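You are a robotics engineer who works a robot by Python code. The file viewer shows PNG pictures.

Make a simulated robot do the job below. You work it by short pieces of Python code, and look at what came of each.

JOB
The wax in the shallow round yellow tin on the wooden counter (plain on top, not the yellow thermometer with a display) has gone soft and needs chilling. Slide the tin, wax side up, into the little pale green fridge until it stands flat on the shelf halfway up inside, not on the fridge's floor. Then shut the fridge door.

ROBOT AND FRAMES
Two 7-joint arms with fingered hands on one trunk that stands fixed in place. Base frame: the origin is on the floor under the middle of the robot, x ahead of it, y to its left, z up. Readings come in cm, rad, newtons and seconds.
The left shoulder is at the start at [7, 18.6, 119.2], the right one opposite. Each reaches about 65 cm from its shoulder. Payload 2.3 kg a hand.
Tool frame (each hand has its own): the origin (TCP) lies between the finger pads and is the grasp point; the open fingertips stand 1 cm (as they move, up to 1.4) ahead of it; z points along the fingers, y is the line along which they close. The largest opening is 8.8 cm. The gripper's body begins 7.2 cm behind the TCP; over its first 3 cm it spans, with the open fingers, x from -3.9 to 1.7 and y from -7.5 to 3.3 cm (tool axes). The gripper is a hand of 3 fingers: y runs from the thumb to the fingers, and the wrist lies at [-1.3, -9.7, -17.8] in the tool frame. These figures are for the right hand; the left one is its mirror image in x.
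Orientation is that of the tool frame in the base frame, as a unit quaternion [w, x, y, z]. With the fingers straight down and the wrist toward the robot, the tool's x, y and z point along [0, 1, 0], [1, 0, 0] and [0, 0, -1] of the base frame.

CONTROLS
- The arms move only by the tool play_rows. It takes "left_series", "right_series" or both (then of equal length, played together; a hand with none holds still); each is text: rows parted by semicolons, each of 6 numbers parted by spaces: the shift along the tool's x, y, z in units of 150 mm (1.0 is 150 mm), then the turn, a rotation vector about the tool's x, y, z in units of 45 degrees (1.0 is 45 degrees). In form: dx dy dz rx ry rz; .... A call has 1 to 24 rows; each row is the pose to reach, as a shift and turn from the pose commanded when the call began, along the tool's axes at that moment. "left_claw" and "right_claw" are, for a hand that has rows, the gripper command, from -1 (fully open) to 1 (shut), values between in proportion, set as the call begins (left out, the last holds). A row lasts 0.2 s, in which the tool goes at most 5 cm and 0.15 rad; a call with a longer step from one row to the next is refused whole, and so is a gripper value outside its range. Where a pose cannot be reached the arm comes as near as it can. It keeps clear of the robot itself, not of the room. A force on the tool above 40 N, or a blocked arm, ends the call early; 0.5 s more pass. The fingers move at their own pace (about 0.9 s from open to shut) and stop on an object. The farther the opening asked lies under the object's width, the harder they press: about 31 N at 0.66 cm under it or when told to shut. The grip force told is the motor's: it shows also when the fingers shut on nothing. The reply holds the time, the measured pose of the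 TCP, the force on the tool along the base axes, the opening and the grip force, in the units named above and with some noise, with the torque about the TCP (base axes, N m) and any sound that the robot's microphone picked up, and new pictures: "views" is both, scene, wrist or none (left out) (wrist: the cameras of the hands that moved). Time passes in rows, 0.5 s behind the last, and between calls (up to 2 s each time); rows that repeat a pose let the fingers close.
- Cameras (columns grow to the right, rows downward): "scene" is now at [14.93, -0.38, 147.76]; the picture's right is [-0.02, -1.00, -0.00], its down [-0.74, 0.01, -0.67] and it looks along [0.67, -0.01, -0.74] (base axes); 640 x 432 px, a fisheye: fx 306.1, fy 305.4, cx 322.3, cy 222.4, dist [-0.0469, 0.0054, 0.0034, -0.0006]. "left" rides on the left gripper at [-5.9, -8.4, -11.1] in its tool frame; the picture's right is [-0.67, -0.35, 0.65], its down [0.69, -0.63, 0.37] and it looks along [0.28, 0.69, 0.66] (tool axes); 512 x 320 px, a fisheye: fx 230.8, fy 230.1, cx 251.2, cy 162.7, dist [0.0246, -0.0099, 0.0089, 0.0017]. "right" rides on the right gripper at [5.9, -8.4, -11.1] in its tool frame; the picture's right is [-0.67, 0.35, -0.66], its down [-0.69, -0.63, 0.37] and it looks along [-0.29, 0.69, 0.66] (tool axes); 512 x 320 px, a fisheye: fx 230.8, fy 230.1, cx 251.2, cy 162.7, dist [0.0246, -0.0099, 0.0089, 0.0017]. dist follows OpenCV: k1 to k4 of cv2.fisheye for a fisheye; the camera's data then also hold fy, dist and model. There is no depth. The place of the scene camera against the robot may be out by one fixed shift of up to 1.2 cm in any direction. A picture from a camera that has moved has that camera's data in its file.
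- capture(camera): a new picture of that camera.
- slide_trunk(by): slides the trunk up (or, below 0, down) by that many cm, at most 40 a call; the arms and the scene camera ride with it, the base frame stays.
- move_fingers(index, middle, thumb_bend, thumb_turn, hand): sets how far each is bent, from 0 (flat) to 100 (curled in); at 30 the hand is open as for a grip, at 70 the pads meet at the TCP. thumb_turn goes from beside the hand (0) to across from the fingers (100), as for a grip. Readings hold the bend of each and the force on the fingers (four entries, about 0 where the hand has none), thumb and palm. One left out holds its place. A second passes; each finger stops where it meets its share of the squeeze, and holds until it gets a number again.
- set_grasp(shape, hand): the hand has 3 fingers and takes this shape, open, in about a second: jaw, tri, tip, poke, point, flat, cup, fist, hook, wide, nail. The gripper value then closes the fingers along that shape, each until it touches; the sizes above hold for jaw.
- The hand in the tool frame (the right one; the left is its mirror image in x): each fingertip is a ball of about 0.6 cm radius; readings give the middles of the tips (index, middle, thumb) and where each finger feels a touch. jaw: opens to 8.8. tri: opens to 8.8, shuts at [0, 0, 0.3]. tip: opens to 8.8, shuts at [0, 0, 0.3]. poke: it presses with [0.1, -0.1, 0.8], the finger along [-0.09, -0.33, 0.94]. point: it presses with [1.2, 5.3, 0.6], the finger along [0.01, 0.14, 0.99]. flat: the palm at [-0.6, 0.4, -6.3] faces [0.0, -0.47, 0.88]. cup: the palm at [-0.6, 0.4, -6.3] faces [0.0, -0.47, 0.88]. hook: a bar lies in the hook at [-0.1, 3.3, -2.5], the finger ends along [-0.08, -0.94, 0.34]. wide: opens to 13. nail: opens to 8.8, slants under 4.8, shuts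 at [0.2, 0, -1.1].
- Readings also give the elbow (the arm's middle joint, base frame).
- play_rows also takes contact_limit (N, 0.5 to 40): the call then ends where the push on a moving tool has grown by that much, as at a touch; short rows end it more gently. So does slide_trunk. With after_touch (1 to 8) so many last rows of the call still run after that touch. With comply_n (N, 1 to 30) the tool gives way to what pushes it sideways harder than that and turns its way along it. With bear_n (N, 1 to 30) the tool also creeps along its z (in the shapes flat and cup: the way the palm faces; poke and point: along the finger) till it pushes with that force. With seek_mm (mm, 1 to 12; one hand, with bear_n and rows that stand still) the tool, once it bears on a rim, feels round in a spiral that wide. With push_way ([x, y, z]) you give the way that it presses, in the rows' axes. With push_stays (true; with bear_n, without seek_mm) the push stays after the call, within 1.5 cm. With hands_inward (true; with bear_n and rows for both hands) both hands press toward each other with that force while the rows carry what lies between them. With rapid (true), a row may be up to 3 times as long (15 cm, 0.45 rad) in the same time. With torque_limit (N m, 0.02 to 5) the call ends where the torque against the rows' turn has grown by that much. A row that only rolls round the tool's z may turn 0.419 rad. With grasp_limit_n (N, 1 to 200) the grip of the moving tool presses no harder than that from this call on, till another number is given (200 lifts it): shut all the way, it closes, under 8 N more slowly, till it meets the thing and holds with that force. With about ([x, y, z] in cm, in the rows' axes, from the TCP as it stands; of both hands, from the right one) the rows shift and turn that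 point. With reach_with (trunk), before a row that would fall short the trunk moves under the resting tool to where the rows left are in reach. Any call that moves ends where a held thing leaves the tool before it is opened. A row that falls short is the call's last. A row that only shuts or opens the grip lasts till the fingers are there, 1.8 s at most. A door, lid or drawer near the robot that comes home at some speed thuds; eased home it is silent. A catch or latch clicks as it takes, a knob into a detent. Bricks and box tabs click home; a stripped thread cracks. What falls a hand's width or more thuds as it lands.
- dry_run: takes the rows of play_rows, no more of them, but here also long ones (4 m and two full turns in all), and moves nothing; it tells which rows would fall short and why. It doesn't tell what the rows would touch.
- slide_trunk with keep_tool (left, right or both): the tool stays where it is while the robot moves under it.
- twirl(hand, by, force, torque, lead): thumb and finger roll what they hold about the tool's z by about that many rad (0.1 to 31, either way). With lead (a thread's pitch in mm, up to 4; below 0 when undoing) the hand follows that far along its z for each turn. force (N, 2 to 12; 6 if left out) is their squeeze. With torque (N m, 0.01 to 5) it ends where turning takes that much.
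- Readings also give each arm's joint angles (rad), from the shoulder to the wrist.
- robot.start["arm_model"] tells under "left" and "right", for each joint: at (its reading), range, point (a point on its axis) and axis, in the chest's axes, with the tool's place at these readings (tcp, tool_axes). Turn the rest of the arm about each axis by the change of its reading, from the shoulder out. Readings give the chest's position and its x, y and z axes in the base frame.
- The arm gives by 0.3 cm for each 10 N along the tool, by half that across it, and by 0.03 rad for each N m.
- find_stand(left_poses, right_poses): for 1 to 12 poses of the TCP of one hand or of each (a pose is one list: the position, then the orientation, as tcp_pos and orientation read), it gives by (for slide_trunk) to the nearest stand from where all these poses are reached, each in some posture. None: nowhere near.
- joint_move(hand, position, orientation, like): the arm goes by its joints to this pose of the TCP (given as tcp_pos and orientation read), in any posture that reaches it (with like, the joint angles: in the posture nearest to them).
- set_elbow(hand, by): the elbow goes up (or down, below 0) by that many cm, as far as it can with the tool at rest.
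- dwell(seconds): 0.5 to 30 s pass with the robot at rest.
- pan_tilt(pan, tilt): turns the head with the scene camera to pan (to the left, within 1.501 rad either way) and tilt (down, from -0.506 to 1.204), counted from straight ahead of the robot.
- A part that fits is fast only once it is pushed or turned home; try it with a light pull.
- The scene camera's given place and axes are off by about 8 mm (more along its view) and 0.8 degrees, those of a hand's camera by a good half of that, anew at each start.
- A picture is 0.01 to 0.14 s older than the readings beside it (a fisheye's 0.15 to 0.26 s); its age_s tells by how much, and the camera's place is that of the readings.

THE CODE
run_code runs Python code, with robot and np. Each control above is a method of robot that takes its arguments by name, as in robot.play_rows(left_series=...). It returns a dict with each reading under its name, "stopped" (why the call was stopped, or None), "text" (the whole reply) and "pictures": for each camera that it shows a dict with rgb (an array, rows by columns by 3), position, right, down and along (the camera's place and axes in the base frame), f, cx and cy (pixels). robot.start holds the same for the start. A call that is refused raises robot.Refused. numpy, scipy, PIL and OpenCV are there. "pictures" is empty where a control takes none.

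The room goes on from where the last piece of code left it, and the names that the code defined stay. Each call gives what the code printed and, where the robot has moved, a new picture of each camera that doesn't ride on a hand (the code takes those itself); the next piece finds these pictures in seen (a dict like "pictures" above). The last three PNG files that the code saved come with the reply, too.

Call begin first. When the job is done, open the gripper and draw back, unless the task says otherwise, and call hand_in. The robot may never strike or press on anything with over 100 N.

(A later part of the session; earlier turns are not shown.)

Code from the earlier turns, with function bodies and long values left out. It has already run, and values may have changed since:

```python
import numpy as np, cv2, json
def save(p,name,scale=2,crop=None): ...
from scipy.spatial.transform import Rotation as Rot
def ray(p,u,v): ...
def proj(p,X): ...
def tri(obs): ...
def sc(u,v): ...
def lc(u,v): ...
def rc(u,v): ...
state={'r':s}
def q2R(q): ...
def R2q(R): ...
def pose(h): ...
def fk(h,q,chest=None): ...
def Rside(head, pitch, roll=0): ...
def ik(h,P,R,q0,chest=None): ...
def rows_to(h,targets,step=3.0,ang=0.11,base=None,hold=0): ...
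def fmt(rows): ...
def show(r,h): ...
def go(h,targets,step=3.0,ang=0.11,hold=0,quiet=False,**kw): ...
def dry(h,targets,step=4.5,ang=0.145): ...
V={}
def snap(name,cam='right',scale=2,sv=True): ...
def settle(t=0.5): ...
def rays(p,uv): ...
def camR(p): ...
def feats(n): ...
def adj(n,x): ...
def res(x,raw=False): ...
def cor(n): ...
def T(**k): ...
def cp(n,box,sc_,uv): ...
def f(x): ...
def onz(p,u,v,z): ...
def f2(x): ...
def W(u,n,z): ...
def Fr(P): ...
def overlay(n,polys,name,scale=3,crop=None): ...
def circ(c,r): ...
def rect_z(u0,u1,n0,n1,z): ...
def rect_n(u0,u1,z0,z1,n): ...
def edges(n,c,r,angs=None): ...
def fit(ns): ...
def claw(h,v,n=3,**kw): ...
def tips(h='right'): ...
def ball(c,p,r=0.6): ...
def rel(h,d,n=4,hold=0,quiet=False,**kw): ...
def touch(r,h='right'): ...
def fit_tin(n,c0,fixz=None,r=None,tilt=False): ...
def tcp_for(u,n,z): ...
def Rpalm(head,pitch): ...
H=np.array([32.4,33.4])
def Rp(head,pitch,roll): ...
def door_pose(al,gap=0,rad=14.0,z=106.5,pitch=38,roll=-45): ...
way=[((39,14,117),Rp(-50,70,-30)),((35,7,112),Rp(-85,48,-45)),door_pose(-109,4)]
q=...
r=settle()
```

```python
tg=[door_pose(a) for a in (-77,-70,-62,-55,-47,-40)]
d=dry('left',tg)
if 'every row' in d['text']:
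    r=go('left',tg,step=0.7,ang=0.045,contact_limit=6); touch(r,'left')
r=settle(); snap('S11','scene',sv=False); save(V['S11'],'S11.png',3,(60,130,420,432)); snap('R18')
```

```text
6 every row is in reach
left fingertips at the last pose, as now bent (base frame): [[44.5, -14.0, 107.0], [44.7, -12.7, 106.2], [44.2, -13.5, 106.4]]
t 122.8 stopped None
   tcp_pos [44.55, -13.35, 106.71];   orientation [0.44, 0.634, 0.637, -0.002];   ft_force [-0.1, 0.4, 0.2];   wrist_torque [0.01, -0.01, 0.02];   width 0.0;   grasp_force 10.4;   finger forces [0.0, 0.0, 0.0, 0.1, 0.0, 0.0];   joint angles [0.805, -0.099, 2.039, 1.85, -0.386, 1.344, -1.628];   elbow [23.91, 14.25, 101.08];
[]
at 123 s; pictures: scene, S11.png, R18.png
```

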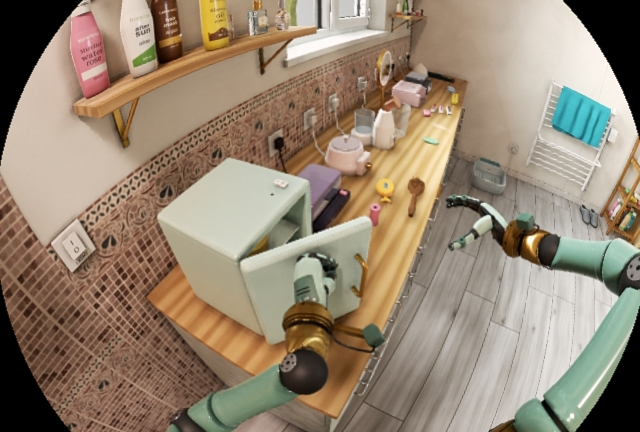

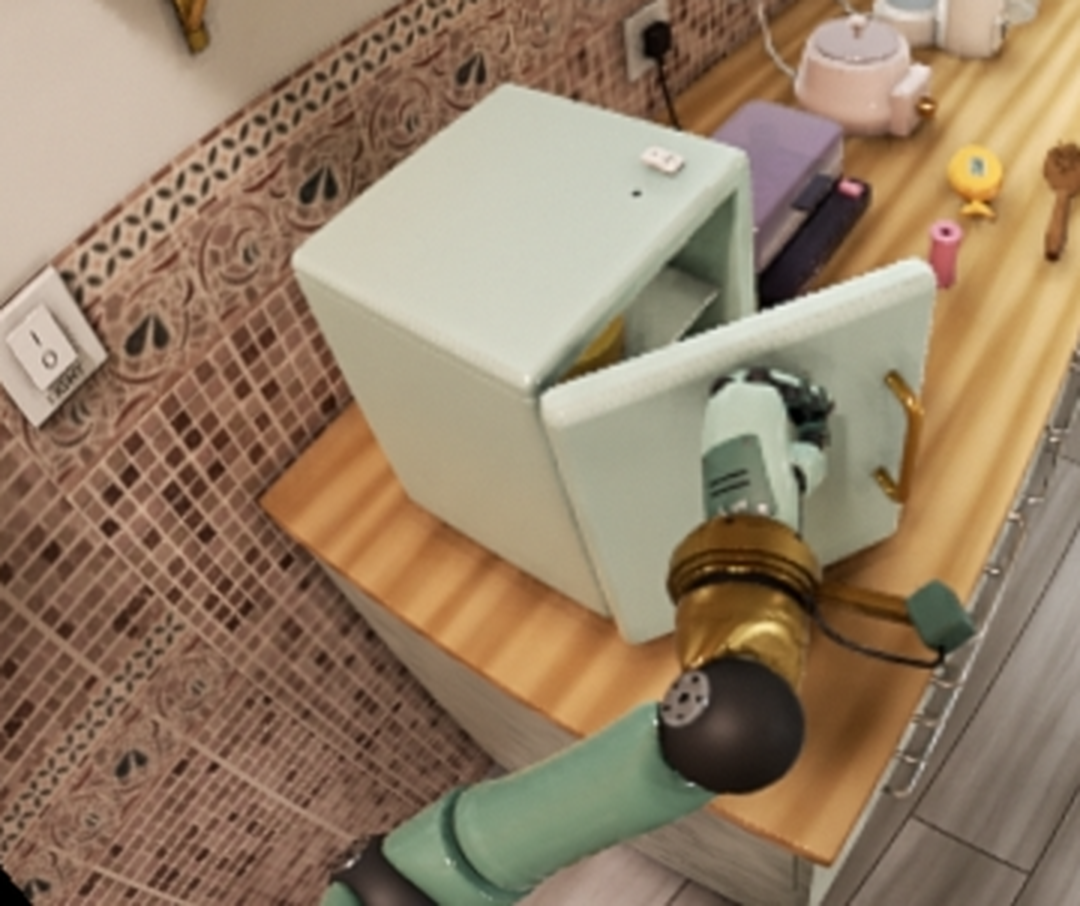

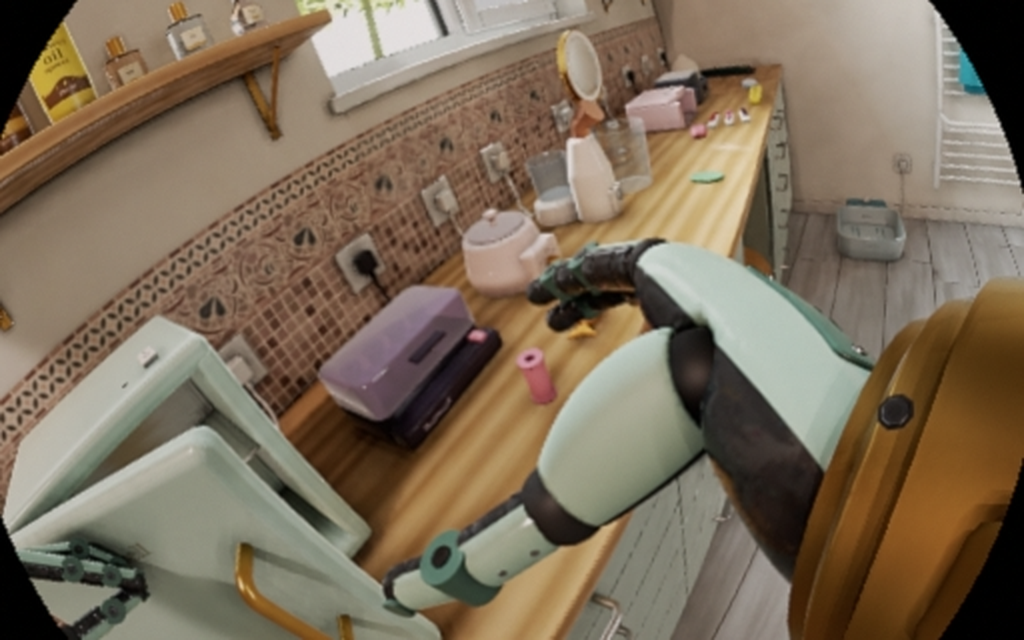

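```python
def door_pose2(al,h_end,gap=0,z=106.5,pitch=38,roll=-45,r_end=13.0):
    rad=np.interp(al,[-40,0],[14,r_end])
    a=np.radians(al); c=H+rad*np.array([np.cos(a),np.sin(a)])+(2.4+1.0+gap)*np.array([np.sin(a),-np.cos(a)])
    return W(c[0],c[1],z),Rp(np.interp(al,[-40,0],[-45,h_end]),pitch,roll)
for he in (-10,-20):
    dry('left',[door_pose2(a,he) for a in (-35,-30,-25,-20,-15,-10,-5,0)]+[door_pose2(0,he,-1)])
```

```text
9 left hand would fall short: row 8 (row 8: joint 2 at its end (1 is at the shoulder); short by 0.5 cm and 0.035 rad; the last pose is in reach with the trunk moved by -5.0 cm; with reach_with the robot looks for a place from which the rows are in reach)
left fingertips at the last pose, as now bent (base frame): [[54.4, -10.6, 106.8], [53.8, -9.5, 106.0], [53.8, -10.4, 106.2]]
9 every row is in reach
left fingertips at the last pose, as now bent (base frame): [[54.3, -10.7, 106.8], [53.9, -9.5, 106.0], [53.8, -10.4, 106.2]]
at 123 s; pictures: scene
```

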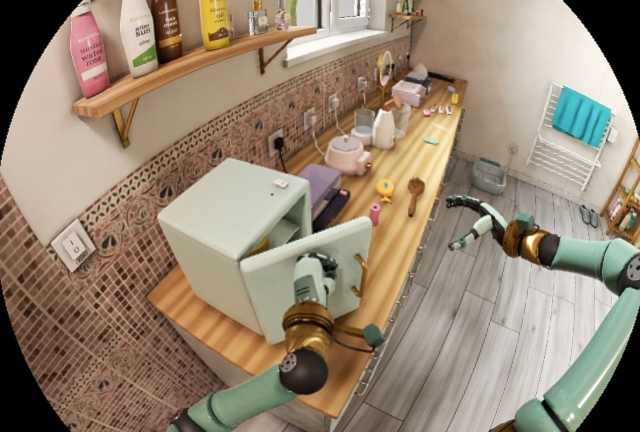

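```python
r=go('left',[door_pose2(a,-16) for a in (-35,-30,-25,-20)],step=0.45,ang=0.03,contact_limit=5); touch(r,'left')
r=settle(); snap('S12','scene',sv=False); save(V['S12'],'S12.png',4,(140,140,400,400)); snap('R19')
```

```text
t 126.1 stopped None
   tcp_pos [49.08, -13.09, 106.51];   orientation [0.437, 0.55, 0.709, 0.057];   ft_force [-0.8, -0.3, 0.3];   wrist_torque [-0.01, -0.01, 0.04];   width 0.0;   grasp_force 10.4;   finger forces [0.0, 0.0, 0.0, 0.0, 0.0, 0.0];   joint angles [0.897, -0.255, 2.037, 1.513, -0.541, 1.415, -1.482];   elbow [24.41, 10.92, 103.22];
[]
at 127 s; pictures: scene, S12.png, R19.png
```

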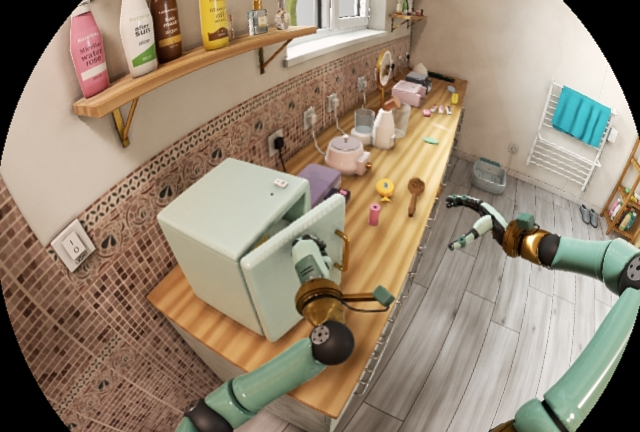

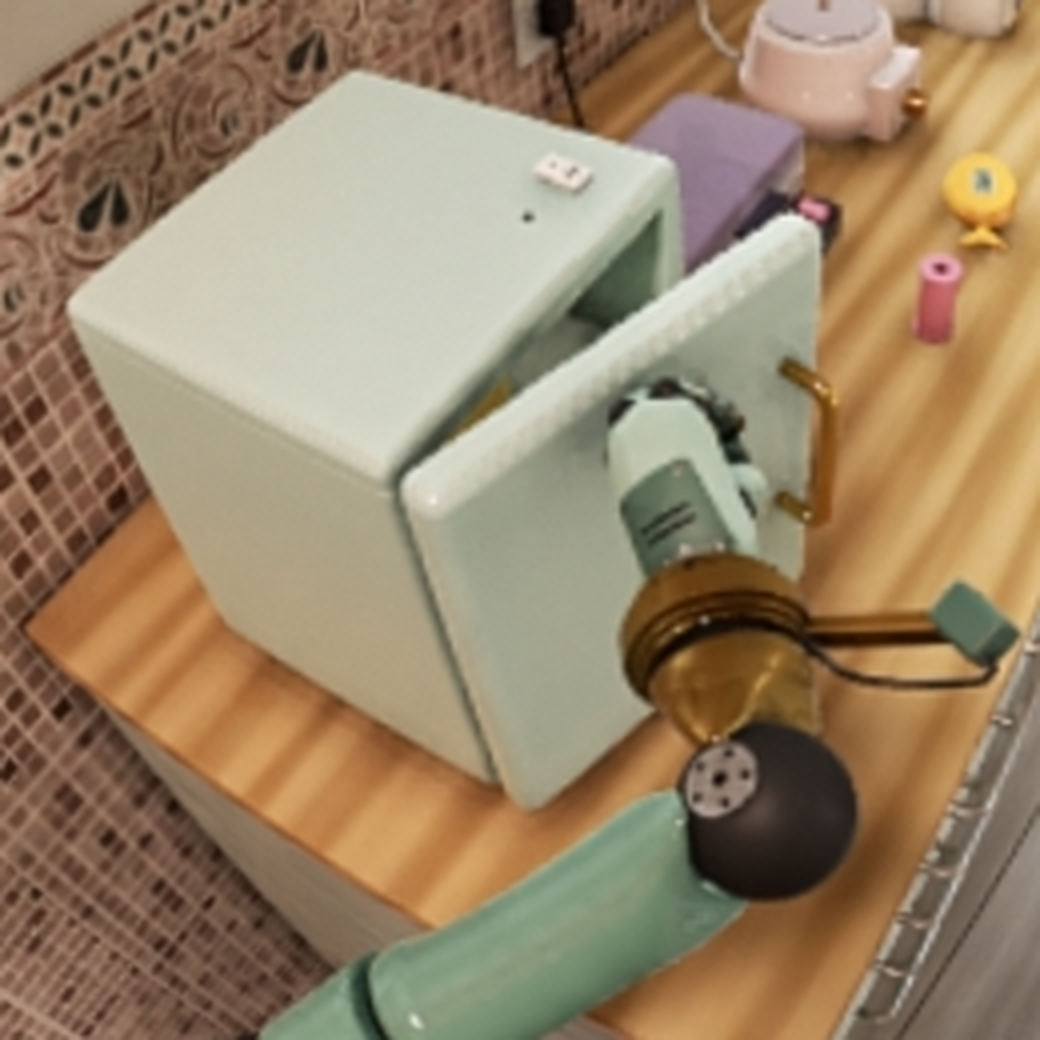

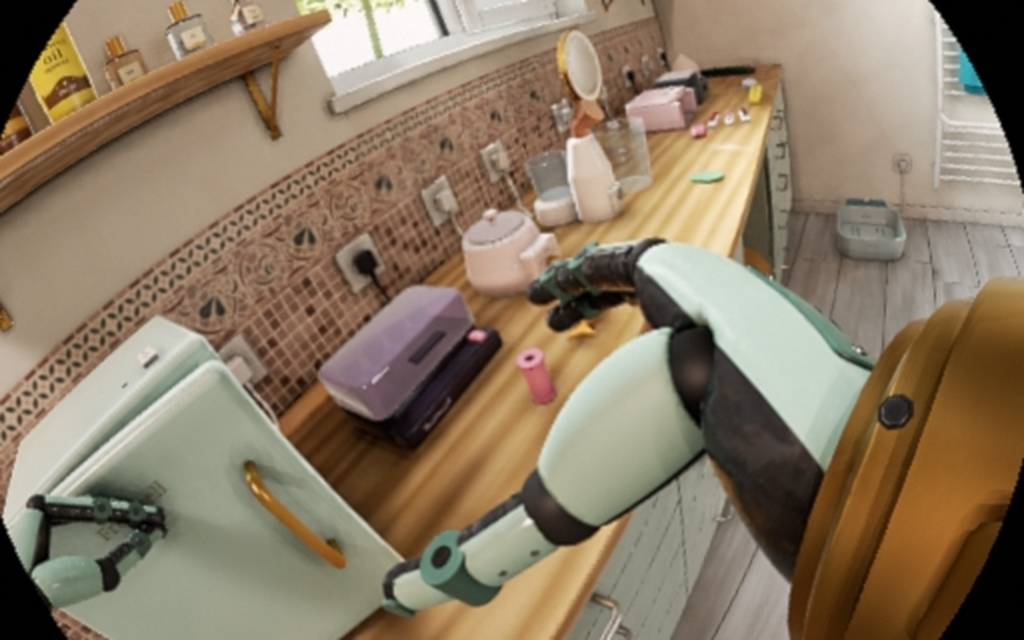

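```python
r=go('left',[door_pose2(a,-16) for a in (-15,-10,-5,-1)],step=0.25,ang=0.03,contact_limit=5); print(r['text'])
r=settle(1.0); show(r,'left'); print(Fr(pose('left')[0])); snap('S13','scene',sv=False); save(V['S13'],'S13.png',4,(140,140,400,400)); snap('R20')
```

```text
t 130.8 stopped stopped in row 19 (left hand): the force on the tool changed by as much as was asked; the commanded pose now lies on the row's line, as far along as the tool got
   tcp_pos [52.3, -11.59, 106.55];   orientation [0.427, 0.475, 0.762, 0.102];   ft_force [-3.0, -3.4, 1.4];   wrist_torque [0.08, -0.06, 0.07];   width 0.0;   grasp_force 9.9;   finger forces [0.0, 3.6, 0.0, 0.0, 0.0, 0.0];   joint angles [1.072, -0.337, 1.967, 1.206, -0.496, 1.508, -1.281];   elbow [26.13, 9.1, 106.76];
time_s: 130.8
left_tcp_pos: [52.3, -11.59, 106.55]
left_orientation: [0.427, 0.475, 0.762, 0.102]
left_ft_force: [-3.0, -3.4, 1.4]
left_wrist_torque: [0.08, -0.06, 0.07]
left_width: 0.0
left_grasp_force: 9.9
left_shape: jaw
left_bend: [71.0, 72.0, 71.0, 100.0]
left_finger forces: [0.0, 3.6, 0.0, 0.0, 0.0, 0.0]
left_fingertips: [[-0.5, 0.15, 0.26], [0.9, -0.13, 0.22], [-0.02, -0.34, 0.24]]
left_touch: [-, [1.31, 3.17, -2.3], -]
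left_joint angles: [1.072, -0.337, 1.967, 1.206, -0.496, 1.508, -1.281]
left_elbow: [26.13, 9.1, 106.76]
right_tcp_pos: [44.69, -35.87, 110.09]
right_orientation: [-0.26, 0.738, 0.408, 0.47]
right_ft_force: [-0.7, 1.0, 0.2]
right_wrist_torque: [-0.01, -0.01, 0.02]
right_width: 10.94
right_grasp_force: 0.1
right_shape: wide
right_bend: [23.0, 23.0, 0.0, 100.0]
right_finger forces: [0.0, 0.0, 0.1, 0.1, 0.1, 0.0]
right_fingertips: [[0.48, 6.0, -0.39], [-1.06, 6.06, -0.21], [-0.04, -6.1, -0.49]]
right_joint angles: [2.913, 0.836, -0.586, 1.7, 1.251, -0.698, -1.025]
right_elbow: [12.25, -36.55, 129.71]
left joints allow a turn about the tool's z of: [2.967, -0.175]
trunk travel left (down, up): [-71.7, 12.3]
chest position: [0.32, -0.67, 115.91]
chest axes: [[1.0, -0.0002, -0.0028], [0.0002, 1.0, 0.0058], [0.0028, -0.0058, 1.0]]
head pan, tilt: [-0.298, 0.752]
heard: click
stopped in row 19 (left hand): the force on the tool changed by as much as was asked; the commanded pose now lies on the row's line, as far along as the tool got
t 131.8 stopped None
   tcp_pos [52.18, -11.59, 106.59];   orientation [0.428, 0.471, 0.764, 0.103];   ft_force [-0.7, -3.4, 0.8];   wrist_torque [0.08, -0.03, 0.05];   width 0.0;   grasp_force 9.9;   finger forces [0.0, 3.1, 0.0, 0.0, 0.0, 0.0];   joint angles [1.072, -0.347, 1.967, 1.194, -0.501, 1.515, -1.271];   elbow [25.65, 8.77, 106.94];
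[ 45.09  28.7  106.59]
at 132 s; pictures: scene, S13.png, R20.png
```

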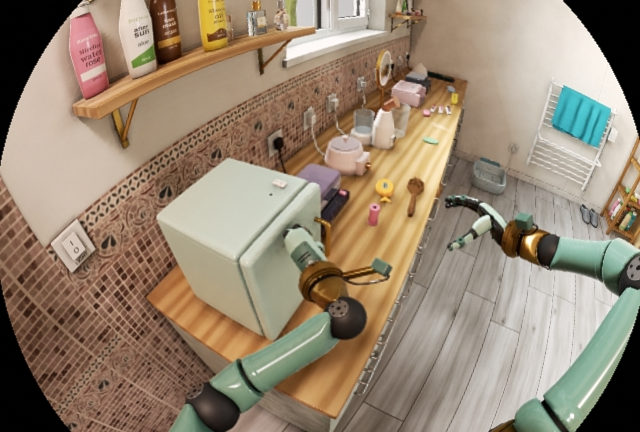

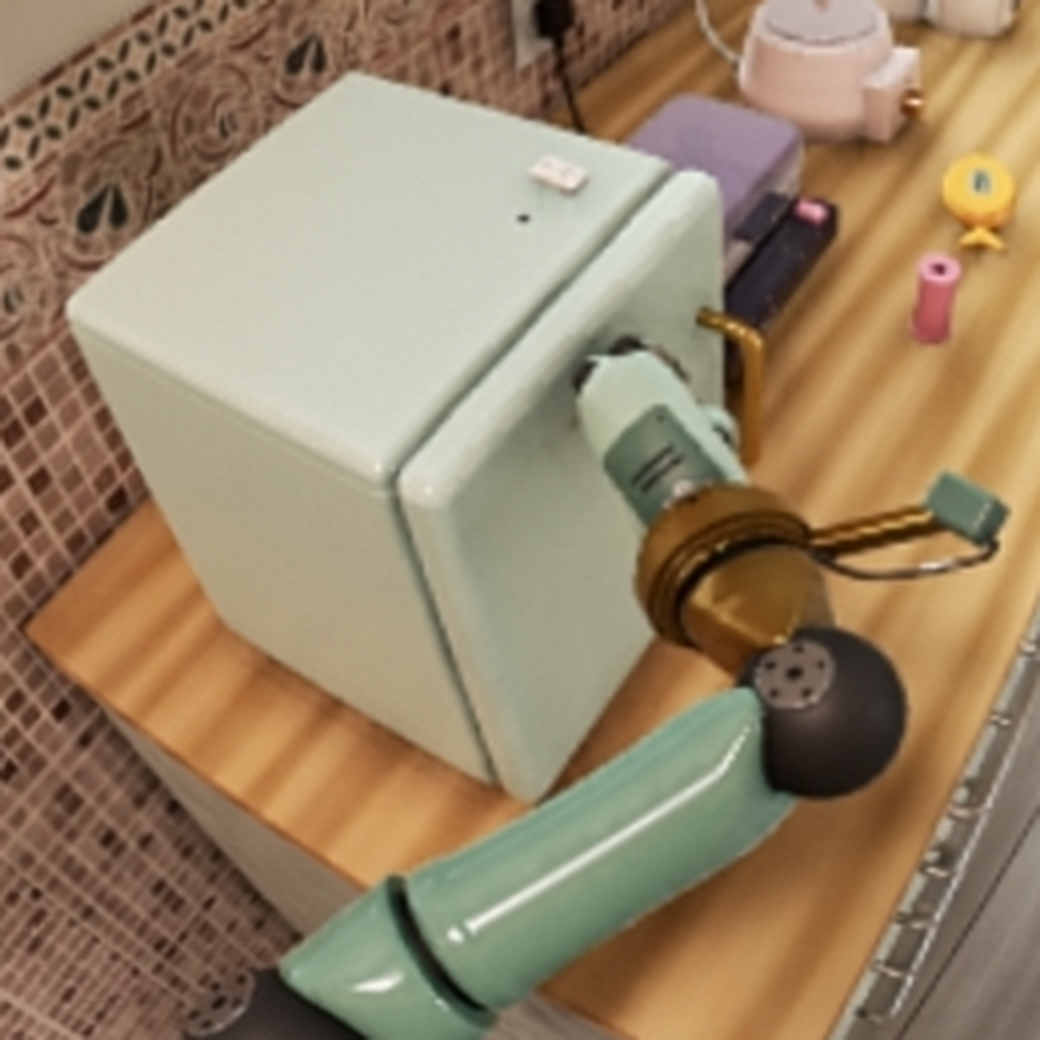

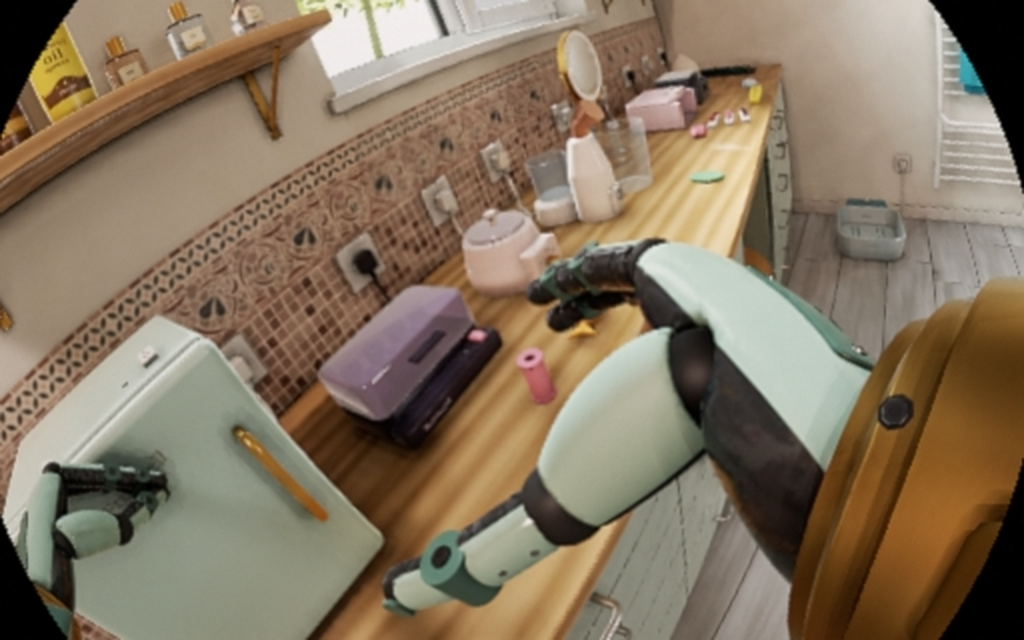

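```python
r=go('left',[door_pose2(a,-16) for a in (-15,-28,-40)],step=0.8,ang=0.05); touch(r,'left')
tg=[door_pose(a) for a in (-55,-70,-85,-100)]+[door_pose(-109,4)]
d=dry('left',tg)
if 'every row' in d['text']:
    r=go('left',tg,step=1.6,ang=0.07); touch(r,'left')
r=claw('left',-1,n=5)
r=settle(3); touch(r,'left'); print(Fr(pose('left')[0]),Fr(pose('right')[0]))
snap('S14','scene',sv=False); save(V['S14'],'S14.png',4,(140,140,400,400))
overlay('S14',[(rect_z(32.7,55.2,31.3,33.8,111.1),(255,0,0))],'a.png',6,(220,165,350,290)); snap('R21')
```

```text
t 134.7 stopped None
   tcp_pos [44.36, -13.25, 106.36];   orientation [0.437, 0.635, 0.637, 0.001];   ft_force [0.4, 0.0, 0.2];   wrist_torque [0.0, -0.03, 0.01];   width 0.0;   grasp_force 10.1;   finger forces [0.0, 0.0, 0.0, 0.0, 0.1, 0.0];   joint angles [0.949, -0.033, 1.904, 1.855, -0.304, 1.408, -1.461];   elbow [26.02, 15.64, 103.53];
[]
9 every row is in reach
left fingertips at the last pose, as now bent (base frame): [[30.5, 0.6, 106.9], [31.5, 1.3, 106.0], [30.8, 1.1, 106.3]]
t 138.5 stopped None
   tcp_pos [30.95, 1.0, 106.81];   orientation [0.397, 0.843, 0.308, -0.189];   ft_force [-0.4, 1.4, -0.5];   wrist_torque [-0.06, 0.04, -0.04];   width 0.0;   grasp_force 9.9;   finger forces [0.0, 0.1, 0.1, 0.0, 0.0, 0.0];   joint angles [1.525, 1.213, 1.379, 2.421, 0.819, 0.016, -1.97];   elbow [17.19, 39.43, 115.21];
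[]
-1 None w 8.25 F 0.0 [[-0.56, 4.9, 0.18], [0.92, 5.0, 0.38], [-0.01, -4.98, 0.13]] [30.0, 30.0, 35.0, 97.0] [0.0, 0.1, 0.0, 0.0, 0.0, 0.0]
[]
[ 21.15  22.58 106.81] [ 56.93   6.4  110.02]
at 148 s; pictures: scene, S14.png, a.png, R21.png
```

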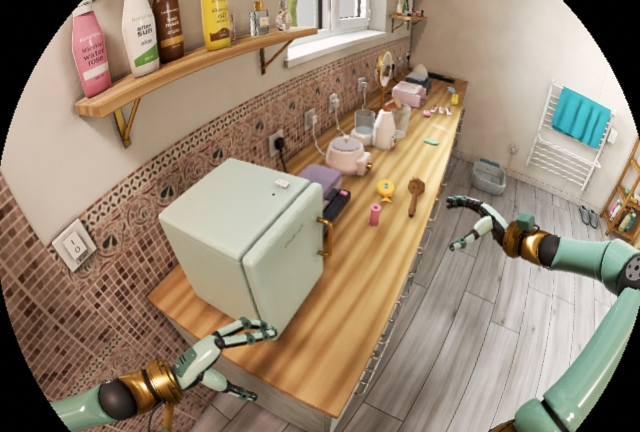

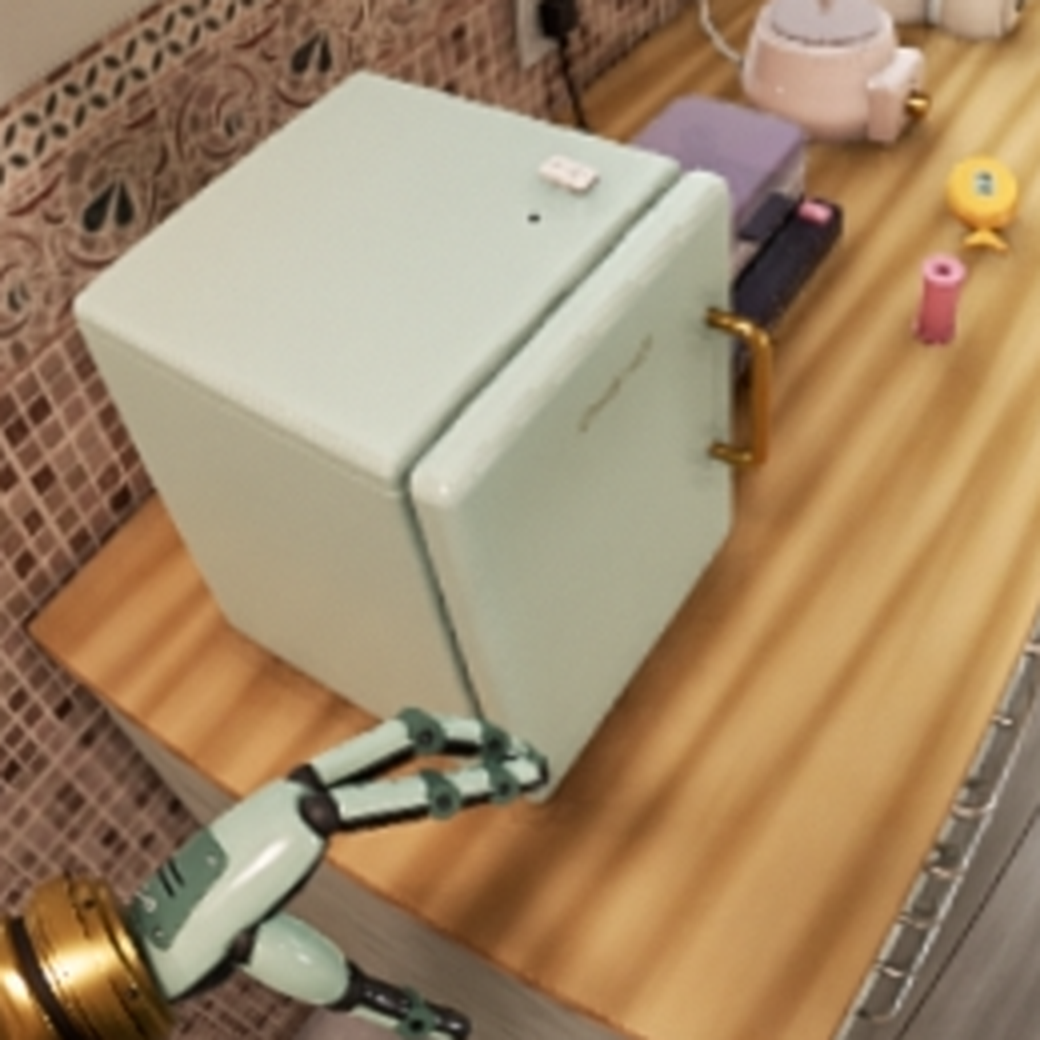

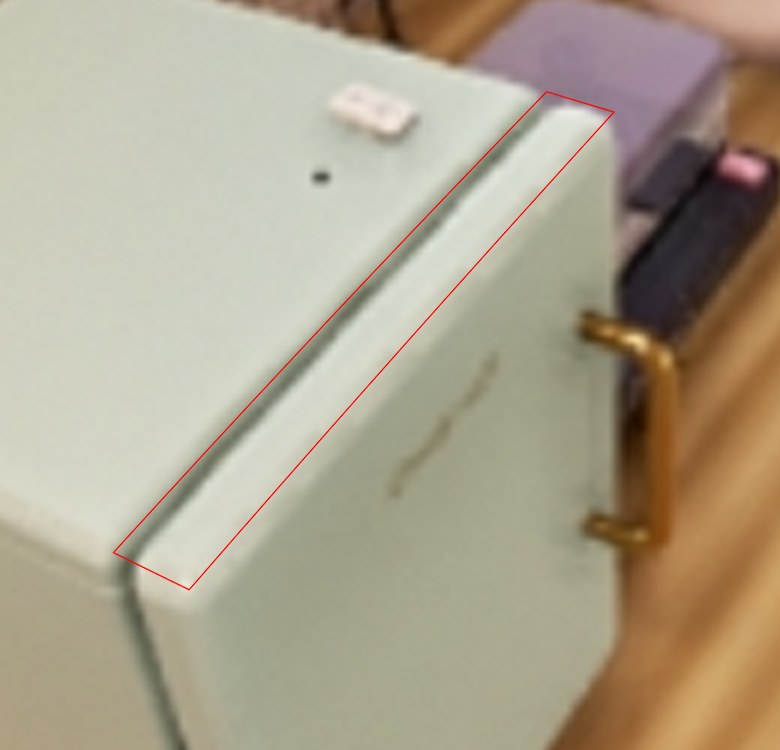

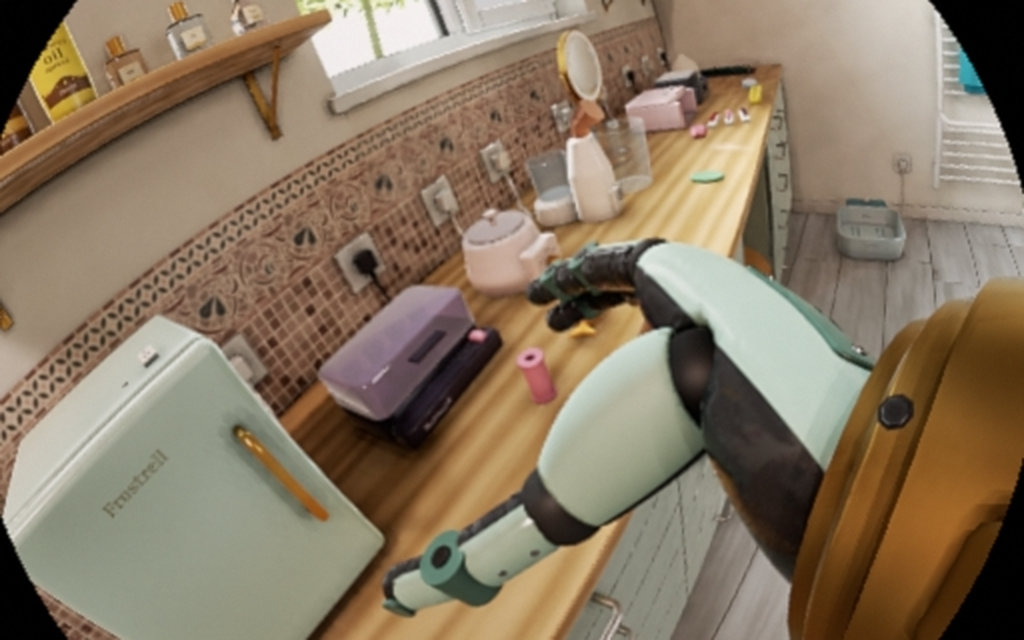

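```python
tg=[((32,9,113),Rp(-90,48,-45)),((32,14,118),Rp(-75,58,-40))]
d=dry('left',tg)
if 'every row' in d['text']:
    r=go('left',tg,step=1.5,ang=0.06); touch(r,'left')
r=settle(1); print(Fr(pose('left')[0]))
```

```text
5 every row is in reach
left fingertips at the last pose, as now bent (base frame): [[35.5, 11.4, 119.8], [36.5, 12.3, 119.2], [28.0, 16.4, 115.7]]
t 150.6 stopped None
   tcp_pos [32.1, 14.14, 117.7];   orientation [0.27, 0.852, 0.444, -0.059];   ft_force [0.2, 0.2, 0.5];   wrist_torque [0.04, 0.01, -0.02];   width 8.25;   grasp_force 0.1;   finger forces [0.0, 0.0, 0.0, 0.1, 0.1, 0.0];   joint angles [2.986, 1.546, 0.831, 2.3, -1.066, -0.909, 0.387];   elbow [9.04, 41.36, 118.04];
[]
[ 12.73  32.7  117.69]
at 152 s; pictures: scene
```

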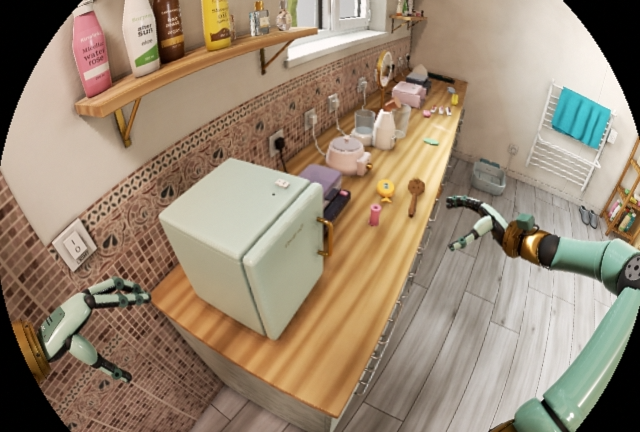

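Request:
hand_in()

```text
Handed in.
```

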